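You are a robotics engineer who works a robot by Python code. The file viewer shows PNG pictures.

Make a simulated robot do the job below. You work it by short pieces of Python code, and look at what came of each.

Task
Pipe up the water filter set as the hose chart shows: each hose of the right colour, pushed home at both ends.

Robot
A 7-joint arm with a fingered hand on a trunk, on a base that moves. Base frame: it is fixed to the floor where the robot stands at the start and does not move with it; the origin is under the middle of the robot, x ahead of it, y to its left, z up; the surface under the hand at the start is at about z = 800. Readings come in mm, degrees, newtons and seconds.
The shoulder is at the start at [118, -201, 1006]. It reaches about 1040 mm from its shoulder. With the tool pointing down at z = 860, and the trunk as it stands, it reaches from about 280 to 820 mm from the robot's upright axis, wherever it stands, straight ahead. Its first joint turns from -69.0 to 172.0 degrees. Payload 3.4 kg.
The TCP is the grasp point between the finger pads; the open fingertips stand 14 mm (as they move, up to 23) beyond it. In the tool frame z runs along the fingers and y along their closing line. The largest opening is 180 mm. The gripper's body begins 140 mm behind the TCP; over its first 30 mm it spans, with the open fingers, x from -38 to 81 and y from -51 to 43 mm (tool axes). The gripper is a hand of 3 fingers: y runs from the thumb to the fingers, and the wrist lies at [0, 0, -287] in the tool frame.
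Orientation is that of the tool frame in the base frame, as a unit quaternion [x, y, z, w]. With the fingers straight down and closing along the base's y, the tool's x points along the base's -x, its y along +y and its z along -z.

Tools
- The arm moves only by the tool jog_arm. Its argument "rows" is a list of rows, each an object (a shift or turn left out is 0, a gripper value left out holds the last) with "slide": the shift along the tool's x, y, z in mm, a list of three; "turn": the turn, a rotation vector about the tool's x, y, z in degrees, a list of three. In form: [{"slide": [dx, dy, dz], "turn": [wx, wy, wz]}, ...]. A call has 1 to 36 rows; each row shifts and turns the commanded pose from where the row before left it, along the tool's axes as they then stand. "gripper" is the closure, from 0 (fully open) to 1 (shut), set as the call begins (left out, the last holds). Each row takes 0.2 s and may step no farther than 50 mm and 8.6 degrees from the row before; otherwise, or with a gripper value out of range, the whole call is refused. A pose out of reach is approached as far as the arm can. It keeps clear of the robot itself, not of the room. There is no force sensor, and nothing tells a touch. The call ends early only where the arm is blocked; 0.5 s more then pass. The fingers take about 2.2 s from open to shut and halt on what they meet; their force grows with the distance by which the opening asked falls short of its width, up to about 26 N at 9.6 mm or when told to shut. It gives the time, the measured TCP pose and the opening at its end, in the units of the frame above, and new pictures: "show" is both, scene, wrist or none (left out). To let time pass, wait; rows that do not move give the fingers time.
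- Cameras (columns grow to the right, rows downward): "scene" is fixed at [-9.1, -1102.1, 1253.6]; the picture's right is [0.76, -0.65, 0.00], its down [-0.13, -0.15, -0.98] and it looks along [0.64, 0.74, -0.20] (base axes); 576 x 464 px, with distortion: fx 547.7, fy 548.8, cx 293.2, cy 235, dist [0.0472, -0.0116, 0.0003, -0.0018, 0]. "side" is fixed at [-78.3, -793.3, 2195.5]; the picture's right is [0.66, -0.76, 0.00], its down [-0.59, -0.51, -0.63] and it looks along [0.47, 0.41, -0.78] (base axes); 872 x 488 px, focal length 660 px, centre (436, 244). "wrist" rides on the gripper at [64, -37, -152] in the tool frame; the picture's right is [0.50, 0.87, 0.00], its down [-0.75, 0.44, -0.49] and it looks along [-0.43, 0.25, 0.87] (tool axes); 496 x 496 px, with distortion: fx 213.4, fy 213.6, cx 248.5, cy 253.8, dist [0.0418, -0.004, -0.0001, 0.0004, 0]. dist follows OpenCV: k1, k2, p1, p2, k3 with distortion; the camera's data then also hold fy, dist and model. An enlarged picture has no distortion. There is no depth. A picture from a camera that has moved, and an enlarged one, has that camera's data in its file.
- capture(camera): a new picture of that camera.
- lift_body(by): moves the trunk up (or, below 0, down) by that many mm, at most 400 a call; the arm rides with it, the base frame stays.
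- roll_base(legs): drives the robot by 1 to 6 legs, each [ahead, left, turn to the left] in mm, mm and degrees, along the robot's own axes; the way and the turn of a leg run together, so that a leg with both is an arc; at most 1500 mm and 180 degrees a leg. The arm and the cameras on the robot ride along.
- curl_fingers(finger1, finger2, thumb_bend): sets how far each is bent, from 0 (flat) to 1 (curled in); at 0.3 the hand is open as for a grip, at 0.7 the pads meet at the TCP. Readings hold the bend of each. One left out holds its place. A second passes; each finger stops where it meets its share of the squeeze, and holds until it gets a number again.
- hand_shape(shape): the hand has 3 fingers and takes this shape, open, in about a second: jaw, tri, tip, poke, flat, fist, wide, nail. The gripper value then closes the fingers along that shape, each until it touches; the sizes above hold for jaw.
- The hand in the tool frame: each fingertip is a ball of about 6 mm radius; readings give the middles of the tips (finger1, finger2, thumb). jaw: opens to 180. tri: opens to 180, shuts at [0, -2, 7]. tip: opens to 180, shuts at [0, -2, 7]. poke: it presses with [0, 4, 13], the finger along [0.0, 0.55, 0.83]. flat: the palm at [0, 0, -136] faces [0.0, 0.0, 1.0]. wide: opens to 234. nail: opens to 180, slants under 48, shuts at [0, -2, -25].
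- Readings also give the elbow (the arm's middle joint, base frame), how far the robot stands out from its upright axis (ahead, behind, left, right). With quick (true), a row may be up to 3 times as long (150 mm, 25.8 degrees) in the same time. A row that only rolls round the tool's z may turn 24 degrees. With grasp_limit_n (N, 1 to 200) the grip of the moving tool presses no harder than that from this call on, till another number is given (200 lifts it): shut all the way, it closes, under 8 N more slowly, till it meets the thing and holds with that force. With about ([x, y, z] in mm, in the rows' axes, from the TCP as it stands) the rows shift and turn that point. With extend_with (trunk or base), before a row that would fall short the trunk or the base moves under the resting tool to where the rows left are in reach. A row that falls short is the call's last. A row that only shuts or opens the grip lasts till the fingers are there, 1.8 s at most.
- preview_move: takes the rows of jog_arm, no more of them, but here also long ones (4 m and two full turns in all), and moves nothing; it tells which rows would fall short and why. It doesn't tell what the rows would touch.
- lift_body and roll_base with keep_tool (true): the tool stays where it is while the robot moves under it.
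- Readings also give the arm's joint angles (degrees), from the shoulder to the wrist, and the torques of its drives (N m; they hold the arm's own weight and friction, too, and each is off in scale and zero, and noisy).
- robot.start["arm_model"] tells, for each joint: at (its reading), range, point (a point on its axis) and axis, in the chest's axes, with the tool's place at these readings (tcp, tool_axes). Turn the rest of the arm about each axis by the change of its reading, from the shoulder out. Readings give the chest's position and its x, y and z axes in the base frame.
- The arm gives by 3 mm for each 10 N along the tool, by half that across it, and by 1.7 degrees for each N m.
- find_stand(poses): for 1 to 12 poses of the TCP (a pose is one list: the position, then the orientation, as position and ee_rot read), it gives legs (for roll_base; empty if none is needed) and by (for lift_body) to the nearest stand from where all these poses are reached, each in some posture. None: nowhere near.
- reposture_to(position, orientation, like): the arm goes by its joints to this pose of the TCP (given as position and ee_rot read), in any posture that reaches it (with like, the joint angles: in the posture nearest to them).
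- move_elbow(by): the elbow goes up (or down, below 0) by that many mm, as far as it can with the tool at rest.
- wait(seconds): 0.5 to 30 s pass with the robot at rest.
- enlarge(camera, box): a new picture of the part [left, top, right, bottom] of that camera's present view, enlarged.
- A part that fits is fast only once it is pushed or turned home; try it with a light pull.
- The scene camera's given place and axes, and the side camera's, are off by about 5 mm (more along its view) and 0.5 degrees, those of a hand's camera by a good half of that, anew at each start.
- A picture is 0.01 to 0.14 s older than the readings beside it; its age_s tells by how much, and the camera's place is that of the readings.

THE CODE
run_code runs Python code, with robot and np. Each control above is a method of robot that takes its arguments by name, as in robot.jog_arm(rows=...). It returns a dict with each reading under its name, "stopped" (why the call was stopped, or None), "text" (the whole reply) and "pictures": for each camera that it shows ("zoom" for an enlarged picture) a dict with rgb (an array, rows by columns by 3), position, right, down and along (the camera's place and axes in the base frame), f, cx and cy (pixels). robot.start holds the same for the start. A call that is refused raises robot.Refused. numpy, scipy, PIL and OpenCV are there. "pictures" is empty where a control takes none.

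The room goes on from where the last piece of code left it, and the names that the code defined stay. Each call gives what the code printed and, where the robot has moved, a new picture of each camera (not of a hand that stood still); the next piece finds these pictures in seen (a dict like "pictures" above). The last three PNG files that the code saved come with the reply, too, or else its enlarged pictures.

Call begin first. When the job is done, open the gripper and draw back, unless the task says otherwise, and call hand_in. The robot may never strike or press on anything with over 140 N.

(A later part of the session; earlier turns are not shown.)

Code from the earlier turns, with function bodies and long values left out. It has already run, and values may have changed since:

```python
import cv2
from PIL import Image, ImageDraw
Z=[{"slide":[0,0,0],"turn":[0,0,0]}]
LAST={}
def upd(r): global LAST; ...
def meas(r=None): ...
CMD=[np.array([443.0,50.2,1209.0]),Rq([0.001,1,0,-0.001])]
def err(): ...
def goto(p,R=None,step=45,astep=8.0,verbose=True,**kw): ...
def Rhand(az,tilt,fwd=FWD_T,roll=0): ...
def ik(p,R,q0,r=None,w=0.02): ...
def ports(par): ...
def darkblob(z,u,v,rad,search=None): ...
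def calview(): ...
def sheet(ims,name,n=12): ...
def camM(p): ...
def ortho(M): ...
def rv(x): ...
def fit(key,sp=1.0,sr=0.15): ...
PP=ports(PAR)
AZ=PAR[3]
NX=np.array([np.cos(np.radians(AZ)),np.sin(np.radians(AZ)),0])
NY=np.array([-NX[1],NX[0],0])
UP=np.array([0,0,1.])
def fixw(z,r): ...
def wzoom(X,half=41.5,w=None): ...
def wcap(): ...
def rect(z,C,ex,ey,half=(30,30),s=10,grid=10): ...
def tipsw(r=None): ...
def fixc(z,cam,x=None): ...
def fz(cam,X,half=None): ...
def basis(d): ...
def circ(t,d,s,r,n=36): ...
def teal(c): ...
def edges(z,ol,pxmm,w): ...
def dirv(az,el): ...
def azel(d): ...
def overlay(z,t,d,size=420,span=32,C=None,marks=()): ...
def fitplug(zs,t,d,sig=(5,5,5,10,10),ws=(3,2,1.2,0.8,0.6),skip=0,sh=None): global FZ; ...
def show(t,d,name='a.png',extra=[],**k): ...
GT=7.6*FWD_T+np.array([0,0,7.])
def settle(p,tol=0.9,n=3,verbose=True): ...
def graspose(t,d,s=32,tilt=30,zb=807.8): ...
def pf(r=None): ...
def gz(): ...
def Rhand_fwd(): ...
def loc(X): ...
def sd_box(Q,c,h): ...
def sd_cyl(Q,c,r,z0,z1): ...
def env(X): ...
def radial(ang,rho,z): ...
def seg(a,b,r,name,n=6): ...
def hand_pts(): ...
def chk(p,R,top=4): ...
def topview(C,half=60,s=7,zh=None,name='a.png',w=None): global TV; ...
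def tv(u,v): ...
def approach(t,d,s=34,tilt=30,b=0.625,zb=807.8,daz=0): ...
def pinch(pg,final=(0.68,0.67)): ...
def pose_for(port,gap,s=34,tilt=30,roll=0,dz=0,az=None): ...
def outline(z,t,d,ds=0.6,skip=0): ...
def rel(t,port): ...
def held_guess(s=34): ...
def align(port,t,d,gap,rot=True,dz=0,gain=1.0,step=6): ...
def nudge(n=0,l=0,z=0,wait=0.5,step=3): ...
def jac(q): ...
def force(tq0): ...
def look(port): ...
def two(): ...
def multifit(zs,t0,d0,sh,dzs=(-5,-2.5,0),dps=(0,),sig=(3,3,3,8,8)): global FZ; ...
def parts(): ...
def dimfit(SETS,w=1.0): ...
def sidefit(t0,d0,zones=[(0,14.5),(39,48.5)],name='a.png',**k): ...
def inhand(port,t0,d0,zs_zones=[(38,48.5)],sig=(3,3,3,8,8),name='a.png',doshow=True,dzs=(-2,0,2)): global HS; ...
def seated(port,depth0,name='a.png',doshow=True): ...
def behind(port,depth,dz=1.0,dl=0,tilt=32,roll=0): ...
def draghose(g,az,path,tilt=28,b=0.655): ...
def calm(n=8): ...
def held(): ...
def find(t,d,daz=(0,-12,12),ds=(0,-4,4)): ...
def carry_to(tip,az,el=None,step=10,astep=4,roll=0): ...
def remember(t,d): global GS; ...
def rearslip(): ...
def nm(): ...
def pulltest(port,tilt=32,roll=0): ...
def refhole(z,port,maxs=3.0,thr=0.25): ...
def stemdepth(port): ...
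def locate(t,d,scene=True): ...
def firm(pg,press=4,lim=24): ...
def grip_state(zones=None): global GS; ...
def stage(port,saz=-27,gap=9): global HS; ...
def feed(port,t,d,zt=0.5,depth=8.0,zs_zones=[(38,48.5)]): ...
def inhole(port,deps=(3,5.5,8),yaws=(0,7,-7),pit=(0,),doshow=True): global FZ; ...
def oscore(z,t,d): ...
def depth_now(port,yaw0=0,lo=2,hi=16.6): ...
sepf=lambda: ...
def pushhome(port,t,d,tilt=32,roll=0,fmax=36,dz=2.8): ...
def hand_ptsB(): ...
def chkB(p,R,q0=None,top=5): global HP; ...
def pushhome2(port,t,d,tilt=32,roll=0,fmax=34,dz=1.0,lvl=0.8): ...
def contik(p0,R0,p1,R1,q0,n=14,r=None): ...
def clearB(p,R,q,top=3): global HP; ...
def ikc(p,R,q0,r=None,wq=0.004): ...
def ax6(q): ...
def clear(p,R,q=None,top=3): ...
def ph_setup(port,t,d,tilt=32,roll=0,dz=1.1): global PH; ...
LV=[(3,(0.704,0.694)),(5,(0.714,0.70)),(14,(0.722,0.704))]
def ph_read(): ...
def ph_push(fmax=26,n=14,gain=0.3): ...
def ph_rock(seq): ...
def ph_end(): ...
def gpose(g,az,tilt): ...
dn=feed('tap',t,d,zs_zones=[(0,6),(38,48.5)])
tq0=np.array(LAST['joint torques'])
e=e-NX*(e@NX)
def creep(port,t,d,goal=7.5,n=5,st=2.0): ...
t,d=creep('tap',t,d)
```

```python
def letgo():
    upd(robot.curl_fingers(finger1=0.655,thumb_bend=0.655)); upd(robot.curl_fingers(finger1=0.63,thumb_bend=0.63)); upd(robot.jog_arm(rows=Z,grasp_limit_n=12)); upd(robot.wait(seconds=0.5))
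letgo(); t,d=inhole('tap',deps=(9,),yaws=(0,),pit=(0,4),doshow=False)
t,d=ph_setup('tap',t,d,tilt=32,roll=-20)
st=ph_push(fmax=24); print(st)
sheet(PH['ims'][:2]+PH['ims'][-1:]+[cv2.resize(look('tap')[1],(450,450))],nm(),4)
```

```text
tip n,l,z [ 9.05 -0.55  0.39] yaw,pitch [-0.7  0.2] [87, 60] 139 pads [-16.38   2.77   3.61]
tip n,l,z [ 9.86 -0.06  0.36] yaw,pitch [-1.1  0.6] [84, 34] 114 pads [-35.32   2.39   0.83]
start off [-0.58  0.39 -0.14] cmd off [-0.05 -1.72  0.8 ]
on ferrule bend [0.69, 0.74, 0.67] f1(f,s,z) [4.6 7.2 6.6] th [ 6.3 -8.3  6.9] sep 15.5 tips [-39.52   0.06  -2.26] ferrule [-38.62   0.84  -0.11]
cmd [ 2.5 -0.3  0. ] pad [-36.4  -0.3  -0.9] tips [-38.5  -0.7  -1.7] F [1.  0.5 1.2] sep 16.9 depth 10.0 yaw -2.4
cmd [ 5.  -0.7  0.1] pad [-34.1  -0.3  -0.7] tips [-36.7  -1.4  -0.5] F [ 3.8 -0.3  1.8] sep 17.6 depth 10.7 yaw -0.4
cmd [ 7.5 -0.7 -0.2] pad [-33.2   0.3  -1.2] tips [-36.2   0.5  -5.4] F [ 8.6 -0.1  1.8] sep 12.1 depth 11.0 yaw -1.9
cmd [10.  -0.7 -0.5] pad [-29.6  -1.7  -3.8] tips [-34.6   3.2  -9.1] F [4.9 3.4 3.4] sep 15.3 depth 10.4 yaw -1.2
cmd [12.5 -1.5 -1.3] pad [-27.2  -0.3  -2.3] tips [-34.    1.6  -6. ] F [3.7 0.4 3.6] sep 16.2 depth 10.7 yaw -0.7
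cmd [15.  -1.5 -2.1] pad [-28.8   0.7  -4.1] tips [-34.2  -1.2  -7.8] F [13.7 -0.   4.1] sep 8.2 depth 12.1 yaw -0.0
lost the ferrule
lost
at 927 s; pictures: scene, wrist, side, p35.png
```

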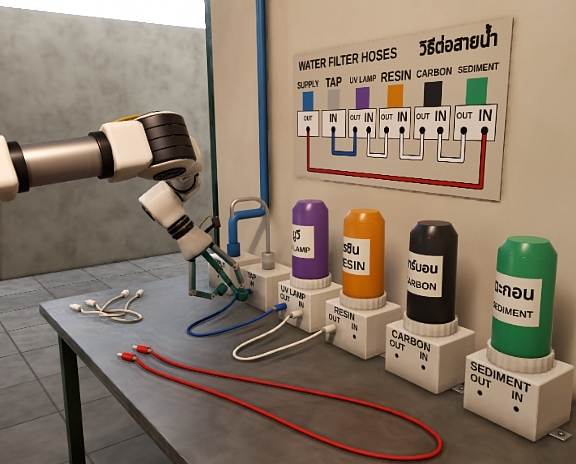

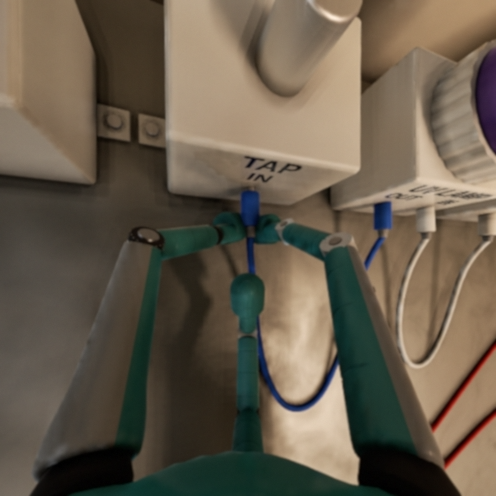

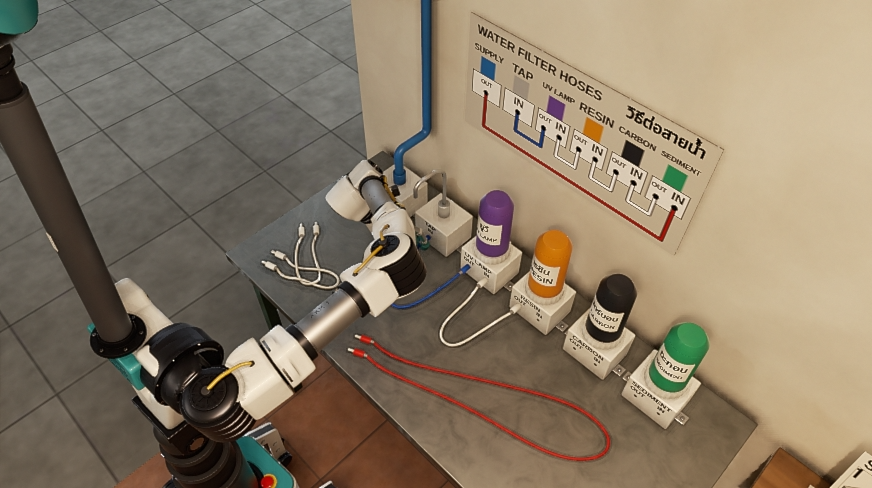

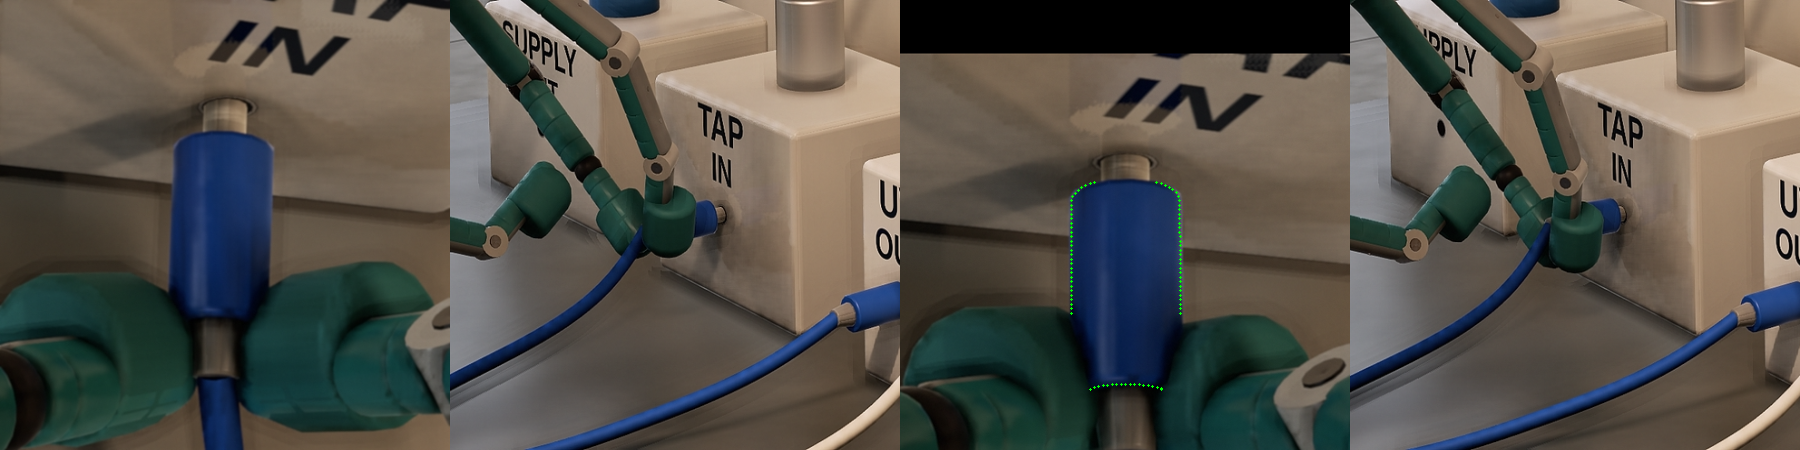

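```python
def ph_push(fmax=26,n=14,gain=0.3,zt=1.4):
    port=PH['port']; upv=PH.get('upv',UP); lat=np.cross(upv,NX)
    for _ in range(n):
        k=PH['k']; F=PH['F']; PH['k']+=1
        if sepf()<8.5 or sepf()>20: print('lost the ferrule'); return 'lost'
        db=lambda x: np.sign(x)*max(0,abs(x)-0.8)
        p,Rm=meas(); ze=zt-(p+Rm@GT-PP[port])@upv; Fl=(NY*F[1]+UP*F[2])@lat
        cor=PH['e']*0.5 if k==0 else -lat*np.clip(gain*db(Fl),-1.2,1.2)+upv*np.clip(0.55*ze,-1.0,1.2)+(lat*(PH['e']@lat)*0.5 if k==1 else 0)
        goto(CMD[0]+cor+NX*2.5,step=3,verbose=False); upd(robot.wait(seconds=0.5))
        F,g,dn,tp=ph_read()
        if dn>15.2 and tp[0]>-34.0: PH['home']+=1
        if dn<7.5 and F[0]>14: return 'jam'
        if PH['home']>=2 or (PH['home'] and F[0]>fmax): return 'home'
        if F[0]>fmax: return 'force'
        if tp[0]>-26: return 'far'
        if PH['lev']<3 and F[0]>LV[PH['lev']][0] and not PH['home']: b=LV[PH['lev']][1]; upd(robot.curl_fingers(finger1=b[0],thumb_bend=b[1])); PH['lev']+=1
t,d=ph_end()
t,d=ph_setup('tap',t,d,tilt=32,roll=-20,dz=1.6); PH['upv']=rv(NX*-20)@UP
st=ph_push(fmax=24); print(st)
sheet(PH['ims'][:2]+PH['ims'][-1:]+[cv2.resize(look('tap')[1],(450,450))],nm(),4)
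```

```text
tip n,l,z [10.98 -0.17 -0.01] yaw,pitch [-1.  -0.2] [80, 21] 91 pads [-37.3    0.68   1.44]
tip n,l,z [10.26 -0.91  0.27] yaw,pitch [-1.1 -0.2] [81, 45] 119 pads [-34.81   2.36   1.82]
start off [ 0.51 -0.07 -0.39] cmd off [0.61 0.27 0.68]
on ferrule bend [0.69, 0.74, 0.67] f1(f,s,z) [4.2 8.5 7.9] th [ 5.  -9.9  6.5] sep 18.4 tips [-39.7    0.39  -0.49] ferrule [-38.23   0.03   0.46]
cmd [ 2.5 -0.  -0.2] pad [-36.6   1.6   0.7] tips [-40.2  -1.   -1.7] F [ 0.7 -2.2  0.3] sep 16.5 depth 9.7 yaw -1.6
cmd [ 5.   0.5 -0.2] pad [-35.4   0.4  -0. ] tips [-38.    1.8  -1.4] F [6.1 1.4 0.1] sep 16.0 depth 9.7 yaw -3.2
cmd [7.5 0.5 0.2] pad [-34.4   0.8   1.1] tips [-37.2   1.2  -1.3] F [9.1 0.4 0.8] sep 16.3 depth 10.5 yaw -2.2
cmd [10.   0.9  1.3] pad [-33.7   2.1   1.6] tips [-37.4   1.5  -1.1] F [14.5  1.3  1.1] sep 12.4 depth 11.1 yaw -4.9
cmd [12.5  0.9  1.4] pad [-31.4   3.9  -0. ] tips [-36.4   2.4  -1.7] F [16.6  0.7  3.6] sep 12.4 depth 12.0 yaw -4.6
cmd [15.   0.9  1.5] pad [-31.2   2.1   0.4] tips [-36.2   0.6  -1.2] F [19.9  0.5  2.5] sep 12.4 depth 12.3 yaw -5.2
cmd [17.5  1.   1.6] pad [-32.2   3.3   0.2] tips [-37.4   1.   -1.4] F [25.1  1.7  2.6] sep 12.9 depth 11.1 yaw -5.3
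force
at 950 s; pictures: scene, wrist, side, p36.png, p37.png
```

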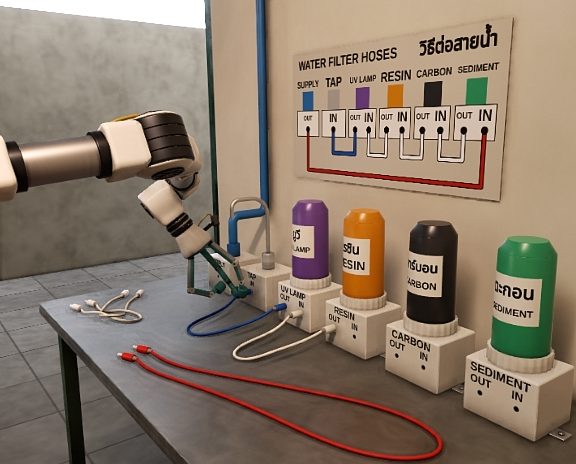

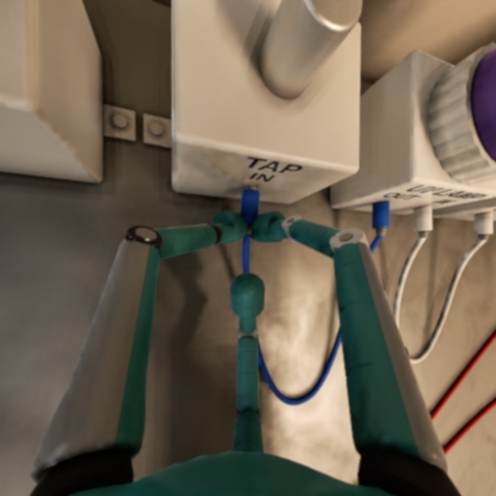

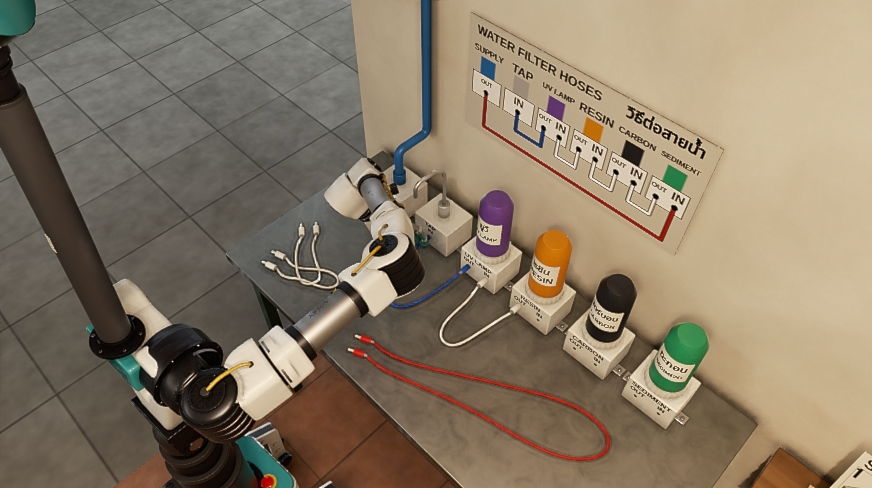

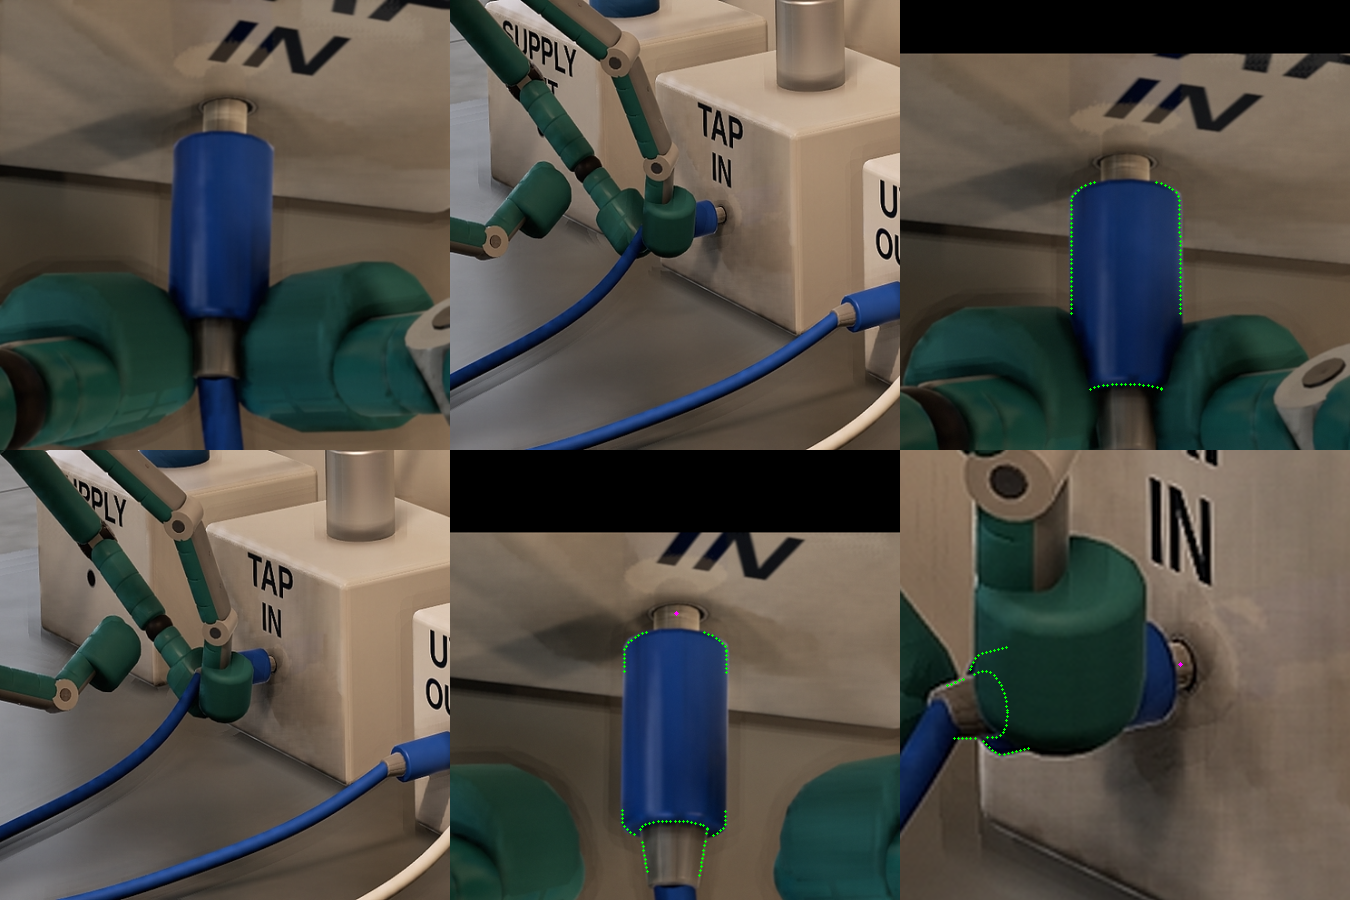

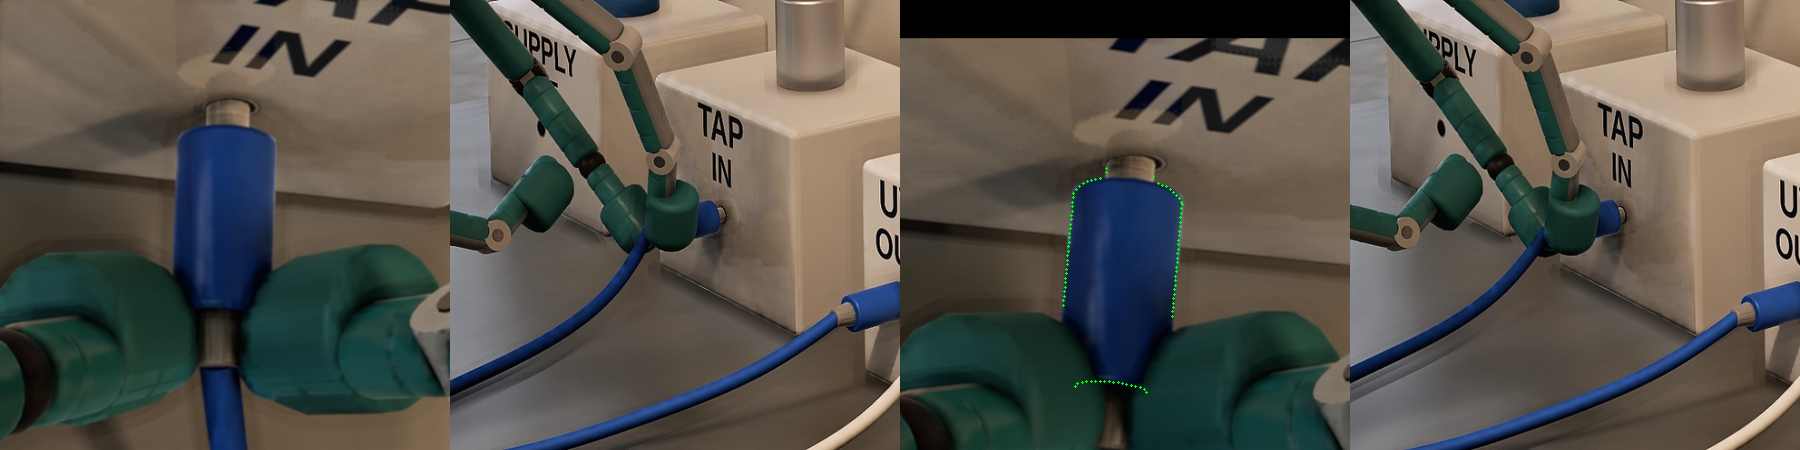

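```python
nudge(n=-1.5,l=-1.5); ph_read()
for i in range(5):
    nudge(l=-1.3); F,g,dn,tp=ph_read()
    yw=depth_now('tap',lo=8)[1]
    if dn>13.5 or yw>-1: break
sheet(PH['ims'][-2:]+[cv2.resize(look('tap')[1],(450,450))],nm(),3)
```

```text
cmd [16.  -0.5  1.6] pad [-31.8   2.7   0.1] tips [-36.2   1.   -1.9] F [23.3  0.5  2.9] sep 13.2 depth 11.9 yaw -5.1
cmd [16.  -1.8  1.6] pad [-31.6   1.4   0.4] tips [-36.   -0.3  -1.6] F [23.1 -1.1  3.5] sep 13.2 depth 12.5 yaw -3.5
cmd [16.  -3.1  1.6] pad [-27.2   1.3   0.7] tips [-32.1  -0.5  -0.7] F [15.3 -3.5  3.1] sep 13.2 depth 17.0 yaw -1.9
at 954 s; pictures: scene, wrist, side, p38.png
```

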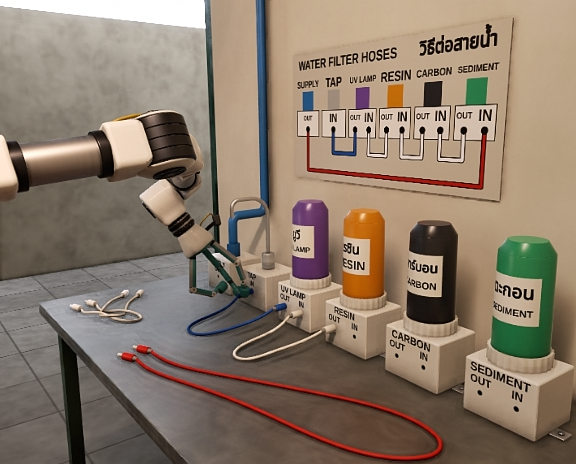

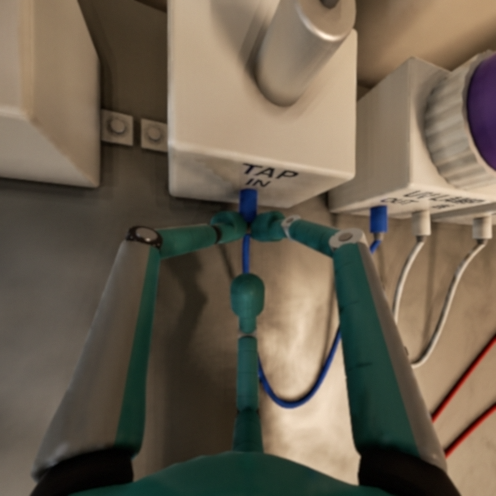

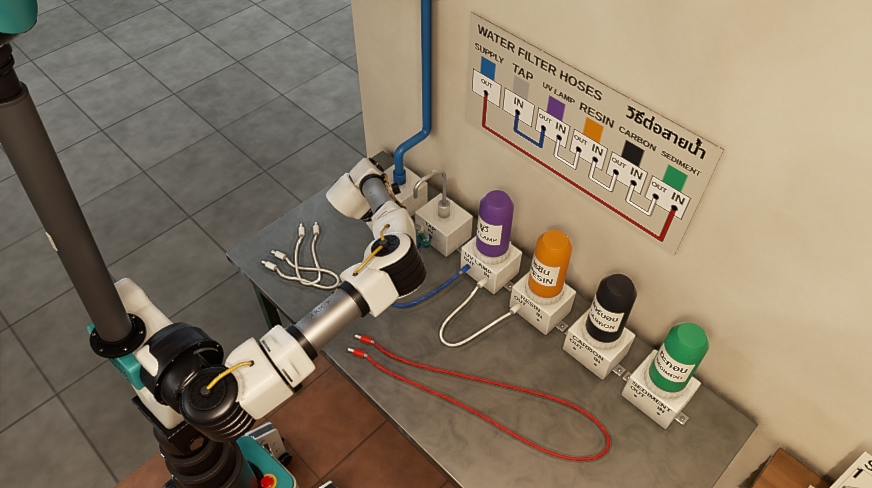

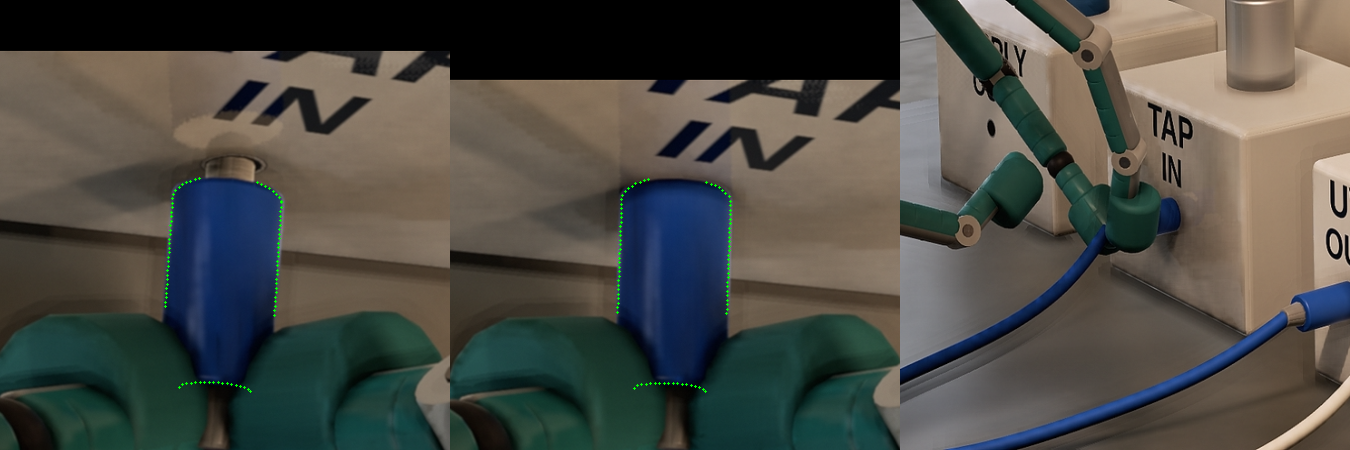

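```python
nudge(n=2.5,l=0.5); ph_read()
t,d=ph_end()
ims=pulltest('tap',roll=-20); sheet(ims,nm(),2)
nudge(n=-25,z=20,wait=0,step=8); nudge(n=-60,z=40,step=20)
```

```text
cmd [18.5 -2.6  1.6] pad [-27.3   1.1   1. ] tips [-31.9  -0.6  -0.6] F [19.6 -2.5  3.5] sep 12.8 depth 17.0 yaw -2.1
tip n,l,z [16.29 -0.44 -0.14] yaw,pitch [-0.7 -0.7] [58, 32] 86 pads [-36.     0.72   8.25]
pull [-4.9  1.2  1.4] bend [0.67, 0.74, 0.68] f1(f,s,z) [ 6.5 10.1 10.1] th [  6.  -11.2   8.7]
tip n,l,z [16.03  0.21  0.11] yaw,pitch [0.9 0.5] [141, 102] 230 wrist shift [-0.28  0.4 ]
at 976 s; pictures: scene, wrist, side, p39.png, p40.png
```

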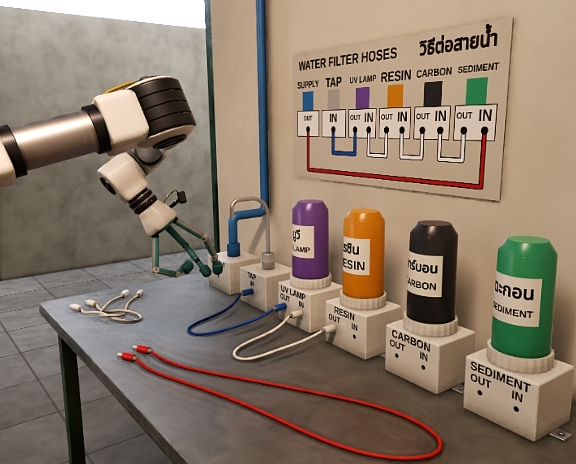

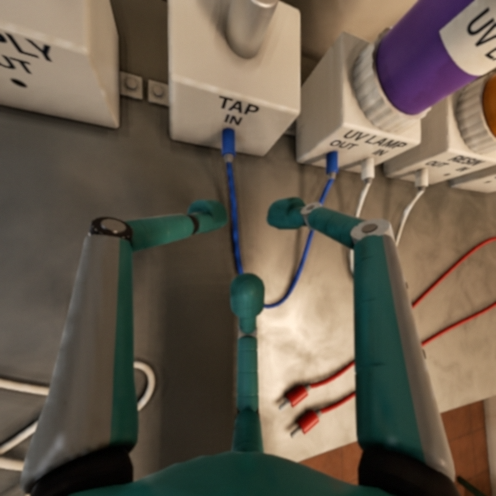

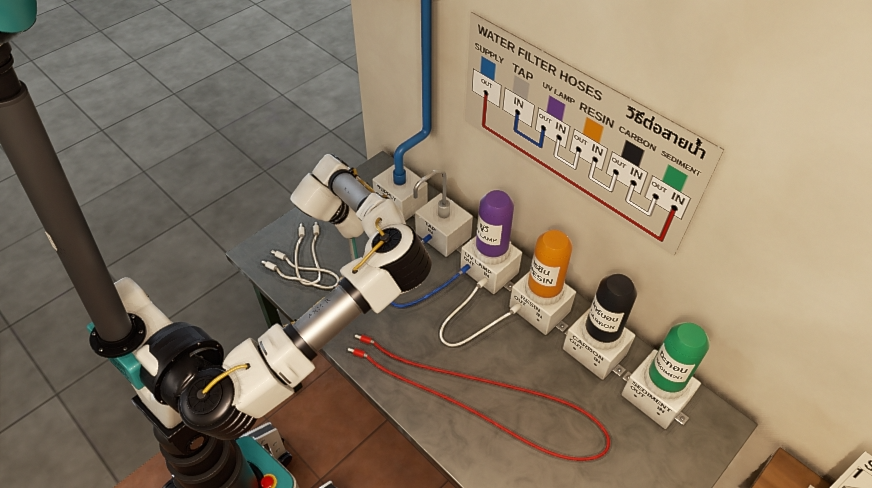

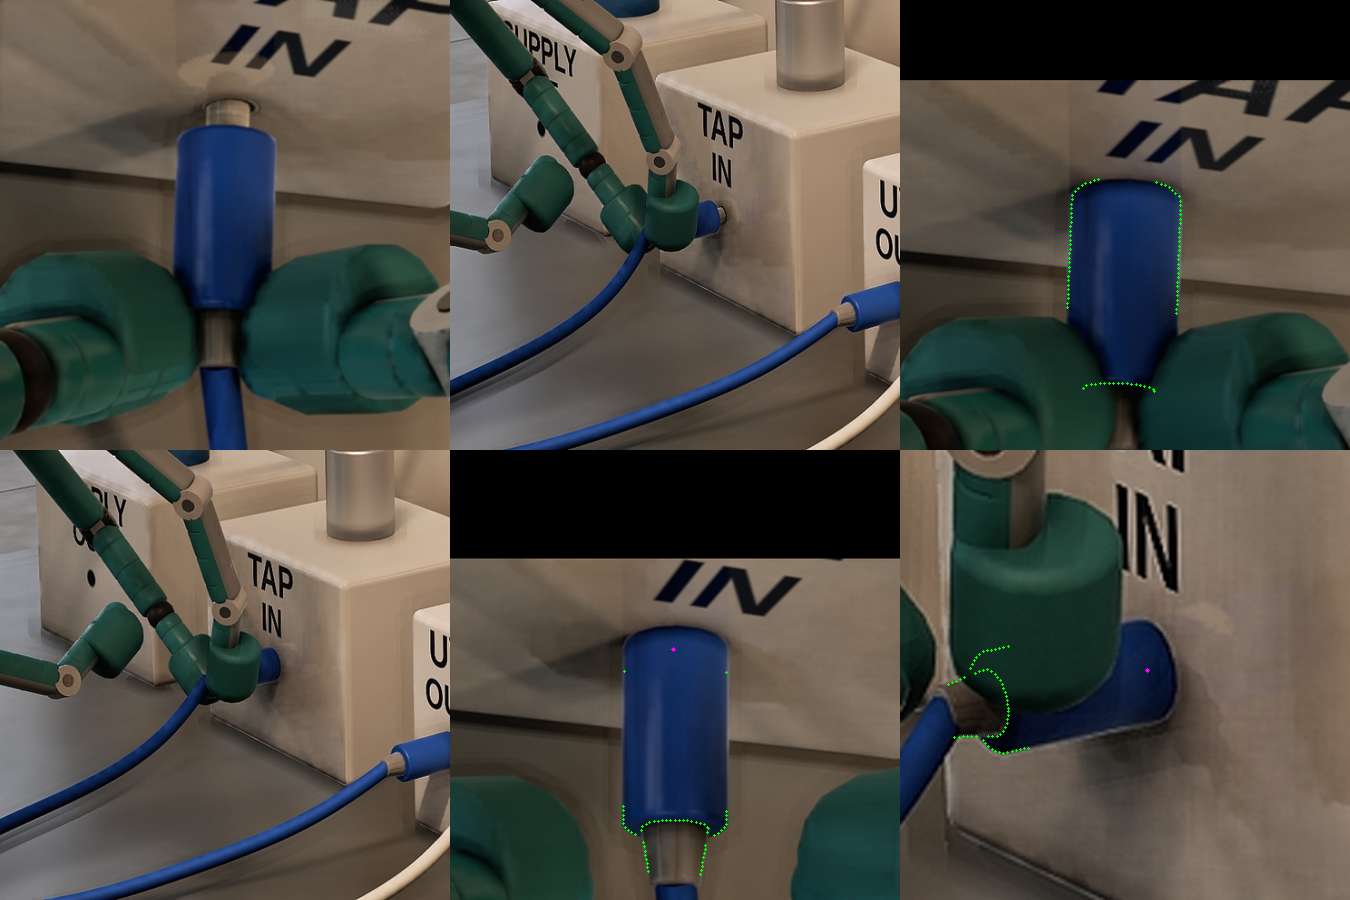

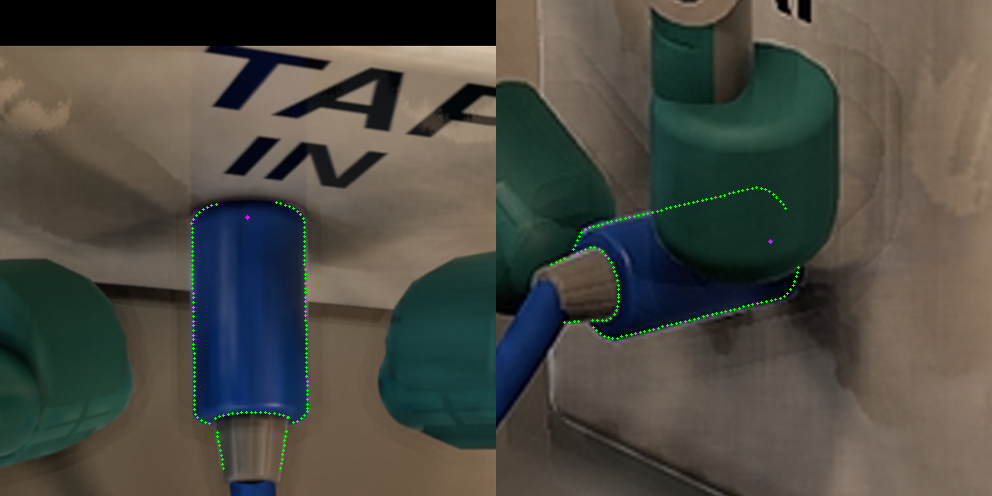

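```python
def benchmap(name,C=(560,-280),half=(700,260),s=1.3,cam='side'):
    z=fixc(robot.capture(camera=cam)['pictures'][cam],cam)
    im=rect(z,np.array([C[0],C[1],804.]),[0,-1,0],[1,0,0],half=half,s=s); Image.fromarray(im).save(name); return im
goto([520,170,1000],Rhand(20,10),step=35); upd(robot.wait(seconds=0.6))
im=benchmap(nm())
topview([510,170],half=130,s=3.5,name=nm())
```

```text
at [ 520.  170. 1000.] err [ 1.1  1.6 -1.4] [-0.09 -0.21 -0.27] q [112.1, 4.2, -91.6, 81.0, -82.6, 86.7, -3.0]
at 979 s; pictures: scene, wrist, side, p41.png, p42.png
```

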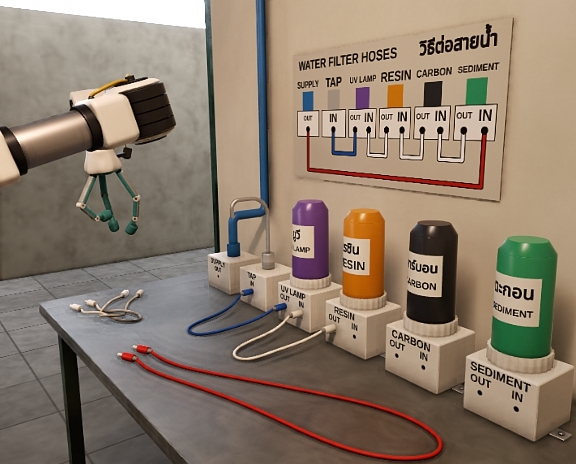

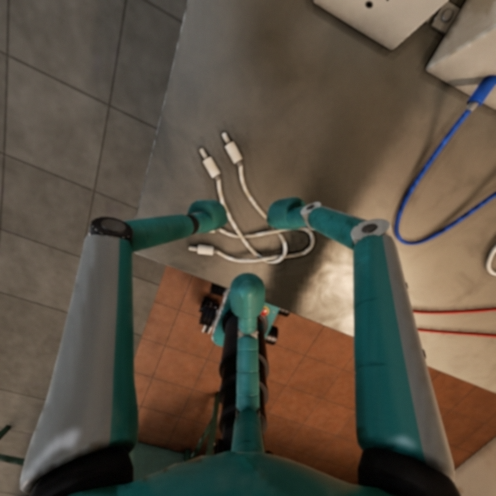

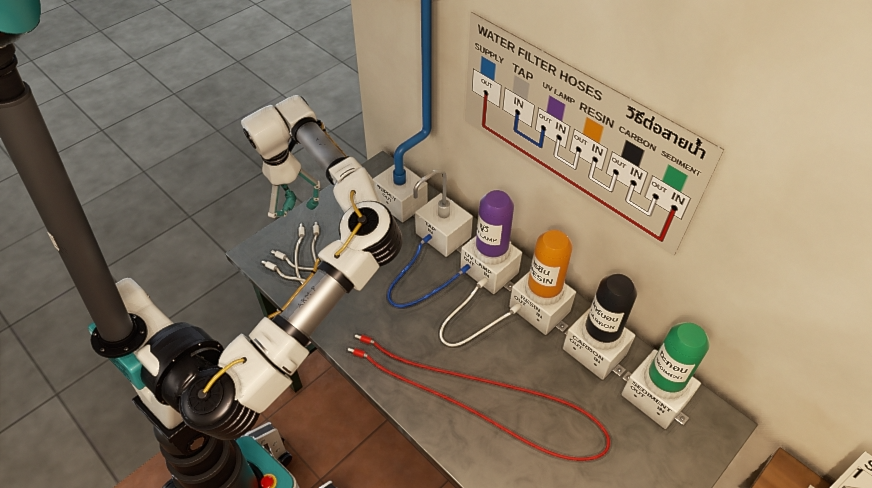

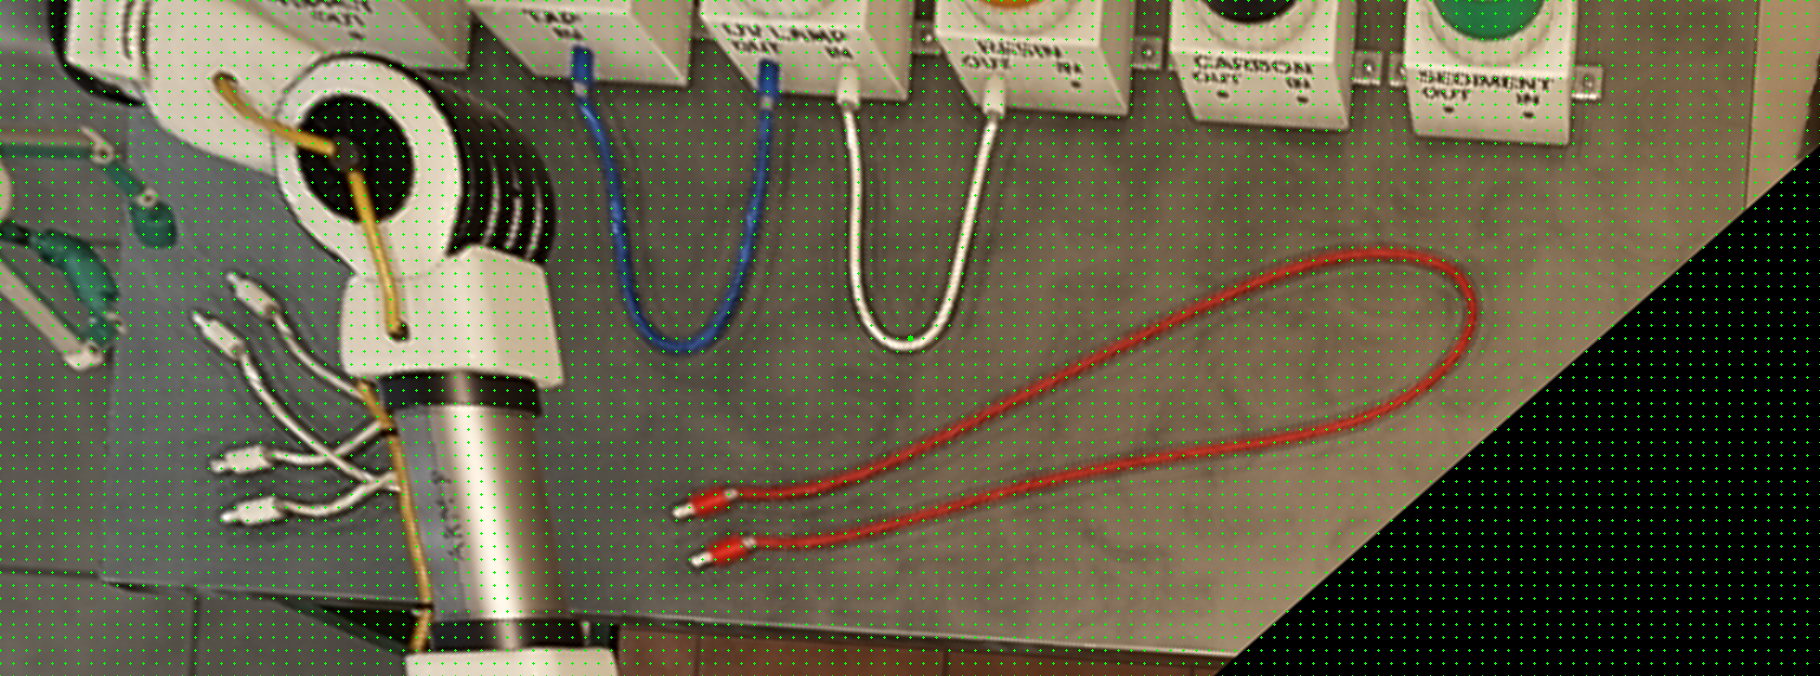

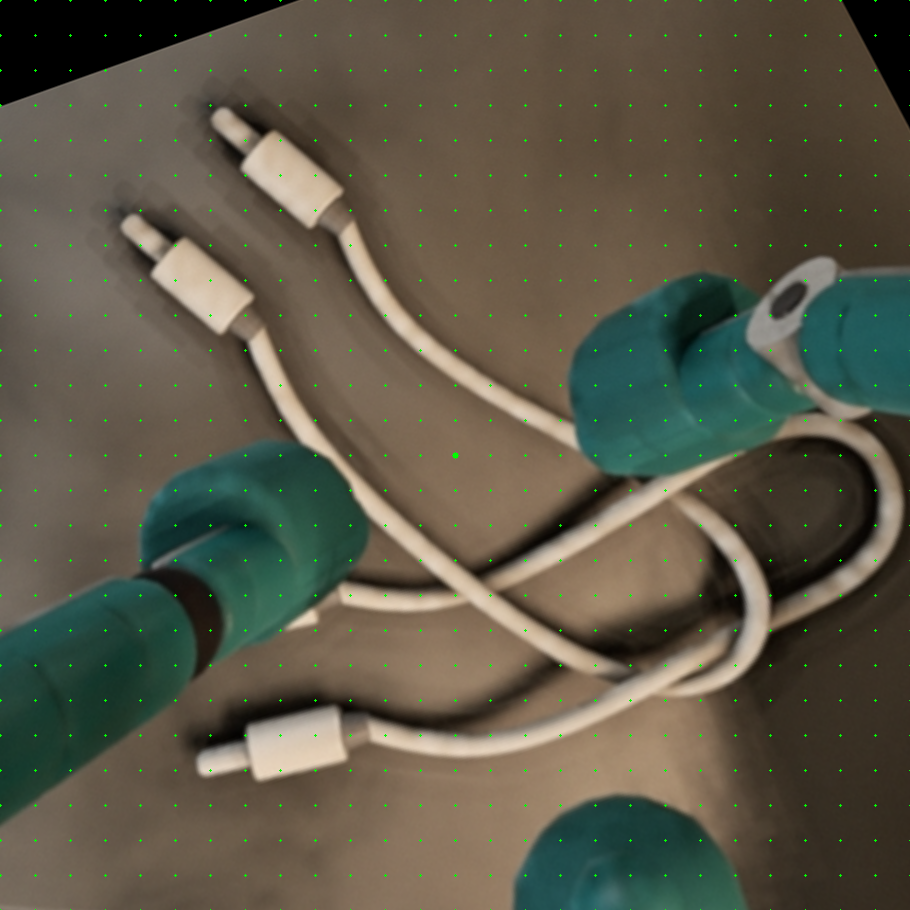

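```python
p,R=gpose((600,-620,900),90,15); chk(p,R); p2,_=gpose((622,-625,808),90,15); chk(p2,R); chk(p2+[-130,0,0],R)
goto([520,-200,980],Rhand(50,12),step=40,verbose=False); goto(p,R,step=35); upd(robot.wait(seconds=0.6))
topview([600,-620],half=100,s=4,name=nm())
```

```text
q [  90.   64.  -73.   36.  -90.   96. -172.] ikerr 25.9 [(('finger', 'can4'), 76), (('palm', 'can5'), 81), (('finger', 'box4'), 83), (('finger', 'ring4'), 88)]
q [  80.   61.  -70.   33.  -90.   86. -172.] ikerr 35.9 [(('finger', 'table'), 31), (('finger', 'box4'), 31), (('third', 'table'), 34), (('finger', 'box5'), 52)]
q [  52.   75.  -42.   54.  -90.   93. -172.] ikerr 13.8 [(('finger', 'table'), 31), (('third', 'table'), 34), (('palm', 'table'), 117), (('finger', 'box4'), 161)]
at [ 600.   -629.15  904.79] err [-5.2  41.35  4.91] [-0.09 -0.08 -3.57] q [95.5, 63.0, -87.4, 37.4, -78.5, 96.7, -171.0]
at 985 s; pictures: scene, wrist, side, p43.png
```

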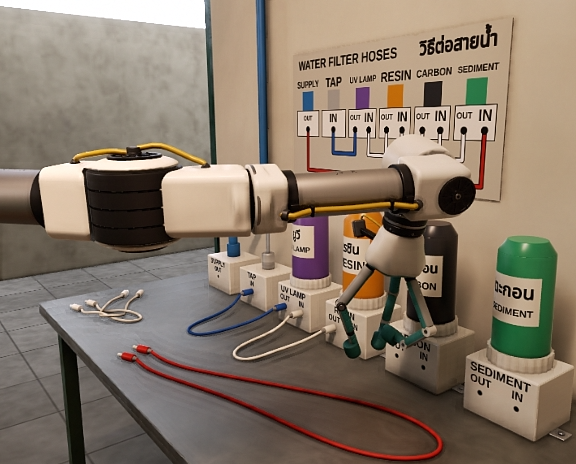

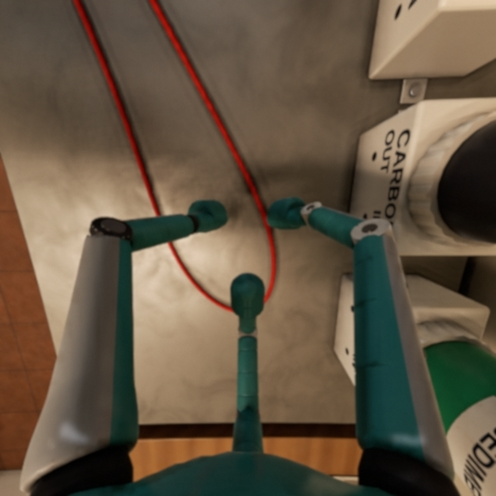

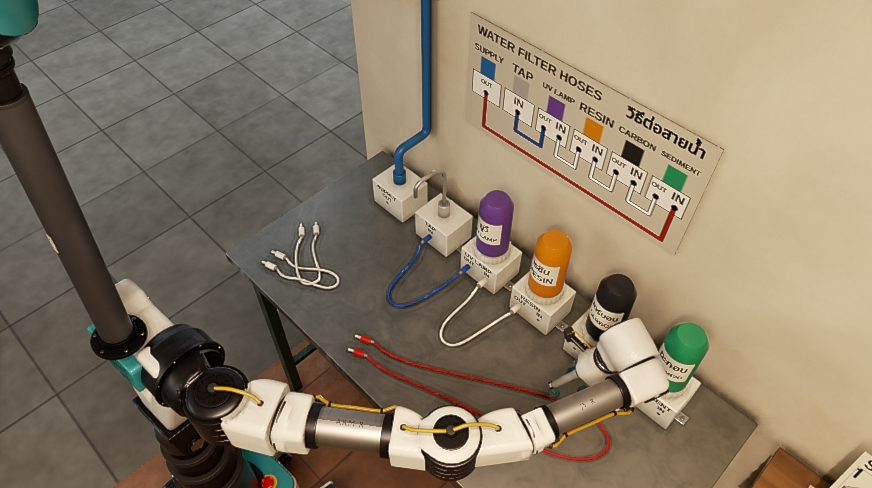

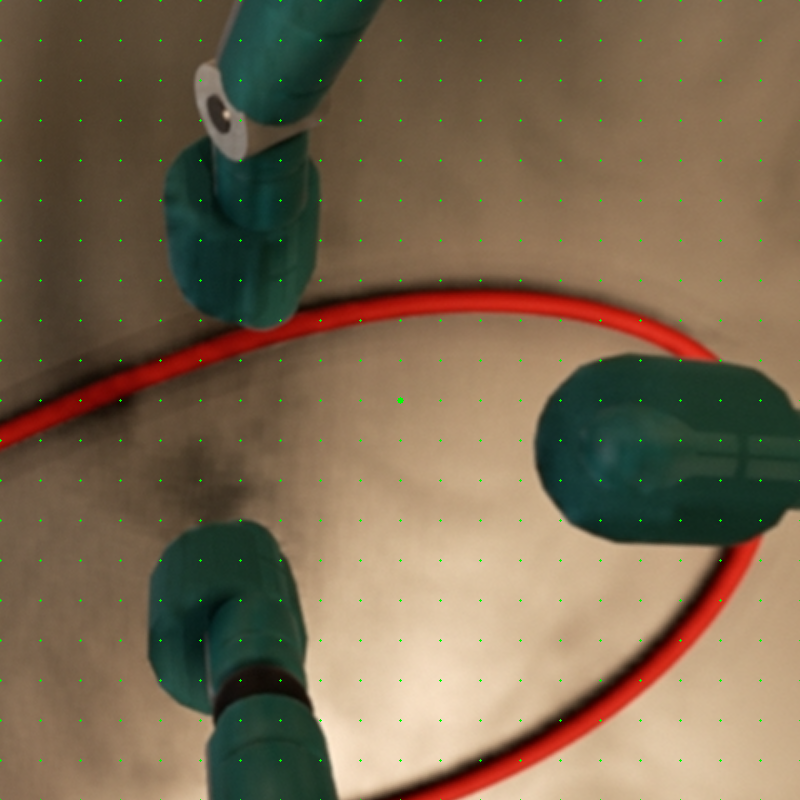

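```python
print(LAST['text'][:300])
upd(robot.jog_arm(rows=Z)); print(LAST['position']); CMD[0],CMD[1]=meas()
_goto=goto
def goto(p,R=None,step=45,astep=8.0,verbose=True,**kw):
    p=np.array(p,float); R=CMD[1] if R is None else R
    r=_goto(p,R,step,astep,verbose,**kw)
    if np.linalg.norm(meas()[0]-p)>22 or 'short' in r['text']:
        print('FELL SHORT',r['text'][:400]); CMD[0],CMD[1]=meas(); raise RuntimeError('fell short')
    return r
for az in (0,-90):
    p,R=gpose((570,-620,900),az,10); chk(p,R)
for g in [(624,-630,808),(500,-630,808)]:
    for az,tl in [(-88,10),(-88,25)]:
        p,R=gpose(g,az,tl); q,e=ik(p,R,np.array([90,65,-90,60,-90,70,10.])); print(g,az,tl,q.round(0),round(e,1),clear(p,R,q))
```

```text
t: 984.9
position: [594.3, -587.5, 910.0]
ee_rot: [0.874, 0.469, 0.068, -0.109]
finger_gap: 28.1
shape: fingers
bend: [0.62, 0.74, 0.62]
fingertips: [[20.7, 12.0, 8.5], [-12.5, 7.4, -45.3], [0.1, -25.5, 7.1]]
joint angles: [95.5, 63.2, -87.4, 37.8, -78.5, 96.6, -170.8]
joint torques: [17.96, 0.89, 6
[593.7, -587.6, 910.0]
q [ 96.  78. -87.  66. -89.  83. -73.] ikerr 0.0 [(('camera', 'can4'), 108), (('finger', 'table'), 122), (('camera', 'can5'), 123), (('third', 'table'), 133)]
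q [  97.   69.  -86.   63. -102.   94.   23.] ikerr 0.0 [(('finger', 'box4'), 110), (('finger', 'box5'), 111), (('finger', 'can4'), 111), (('palm', 'can4'), 113)]
(624, -630, 808) -88 10 [ 92.  59. -95.  45. -96.  80.  15.] 0.0 [(('finger', 'table'), 30), (('finger', 'box5'), 34), (('finger', 'box4'), 35)]
(624, -630, 808) -88 25 [  94.   59.  -99.   58. -111.   80.   31.] 0.0 [(('third', 'table'), 21), (('finger', 'box4'), 29), (('finger', 'table'), 32)]
(500, -630, 808) -88 10 [ 91.  80. -93.  76. -99.  81.  25.] 0.0 [(('finger', 'table'), 30), (('third', 'table'), 41), (('palm', 'table'), 121)]
(500, -630, 808) -88 25 [  91.   78.  -95.   86. -116.   85.   39.] 0.0 [(('third', 'table'), 21), (('finger', 'table'), 32), (('palm', 'table'), 106)]
at 986 s; pictures: scene, wrist, side
```

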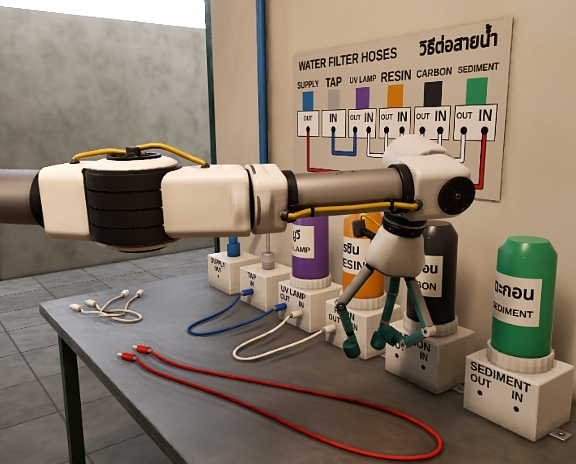

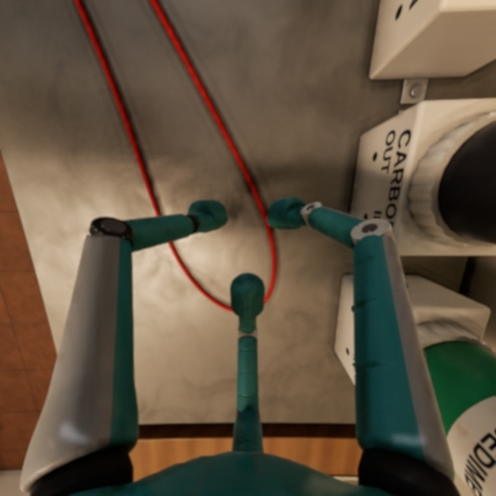

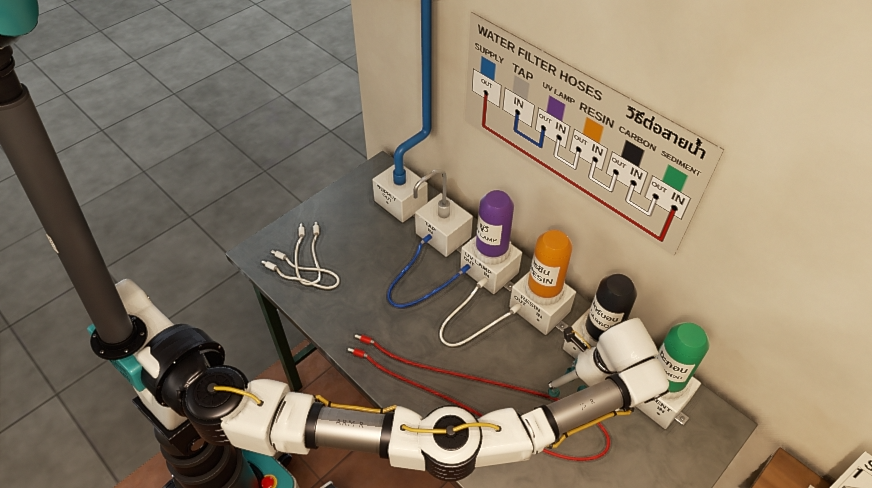

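```python
g=tv(450,302); print(g)
for az in (30,-30,-88):
    p,R=gpose((570,-620,900),az,12); goto(p,R,step=30,verbose=(az==-88))
upd(robot.wait(seconds=0.6)); print(err())
draghose(g,-87,[(-60,5,-90),(-65,10,-96)],tilt=22)
```

```text
[ 624.5 -632.5  808. ]
at [ 569.69 -611.12  905.27] err [-1.59 -0.58 -0.37] [ 0.03  0.05 -0.06] q [97.6, 70.9, -85.3, 67.1, -104.3, 94.7, 23.3]
(array([-0.29, -0.38, -0.27]), array([0.02, 0.07, 0.1 ]))
q [  90.   60.  -89.   56. -112.   82.   25.] ikerr 0.0 [(('third', 'table'), 27), (('finger', 'box4'), 31), (('finger', 'table'), 33), (('finger', 'box5'), 42)]
off [-1.69  1.34  1.22]
bend [0.69, 0.74, 0.7] f1(f,s,z) [3.1 6.6 6.9] th [ 3.8 -6.4  7.8]
bend [0.69, 0.74, 0.7] f1(f,s,z) [2.7 7.6 8.3] th [ 3.8 -6.4  7.8]
at 1013 s; pictures: scene, wrist, side, b.png
```

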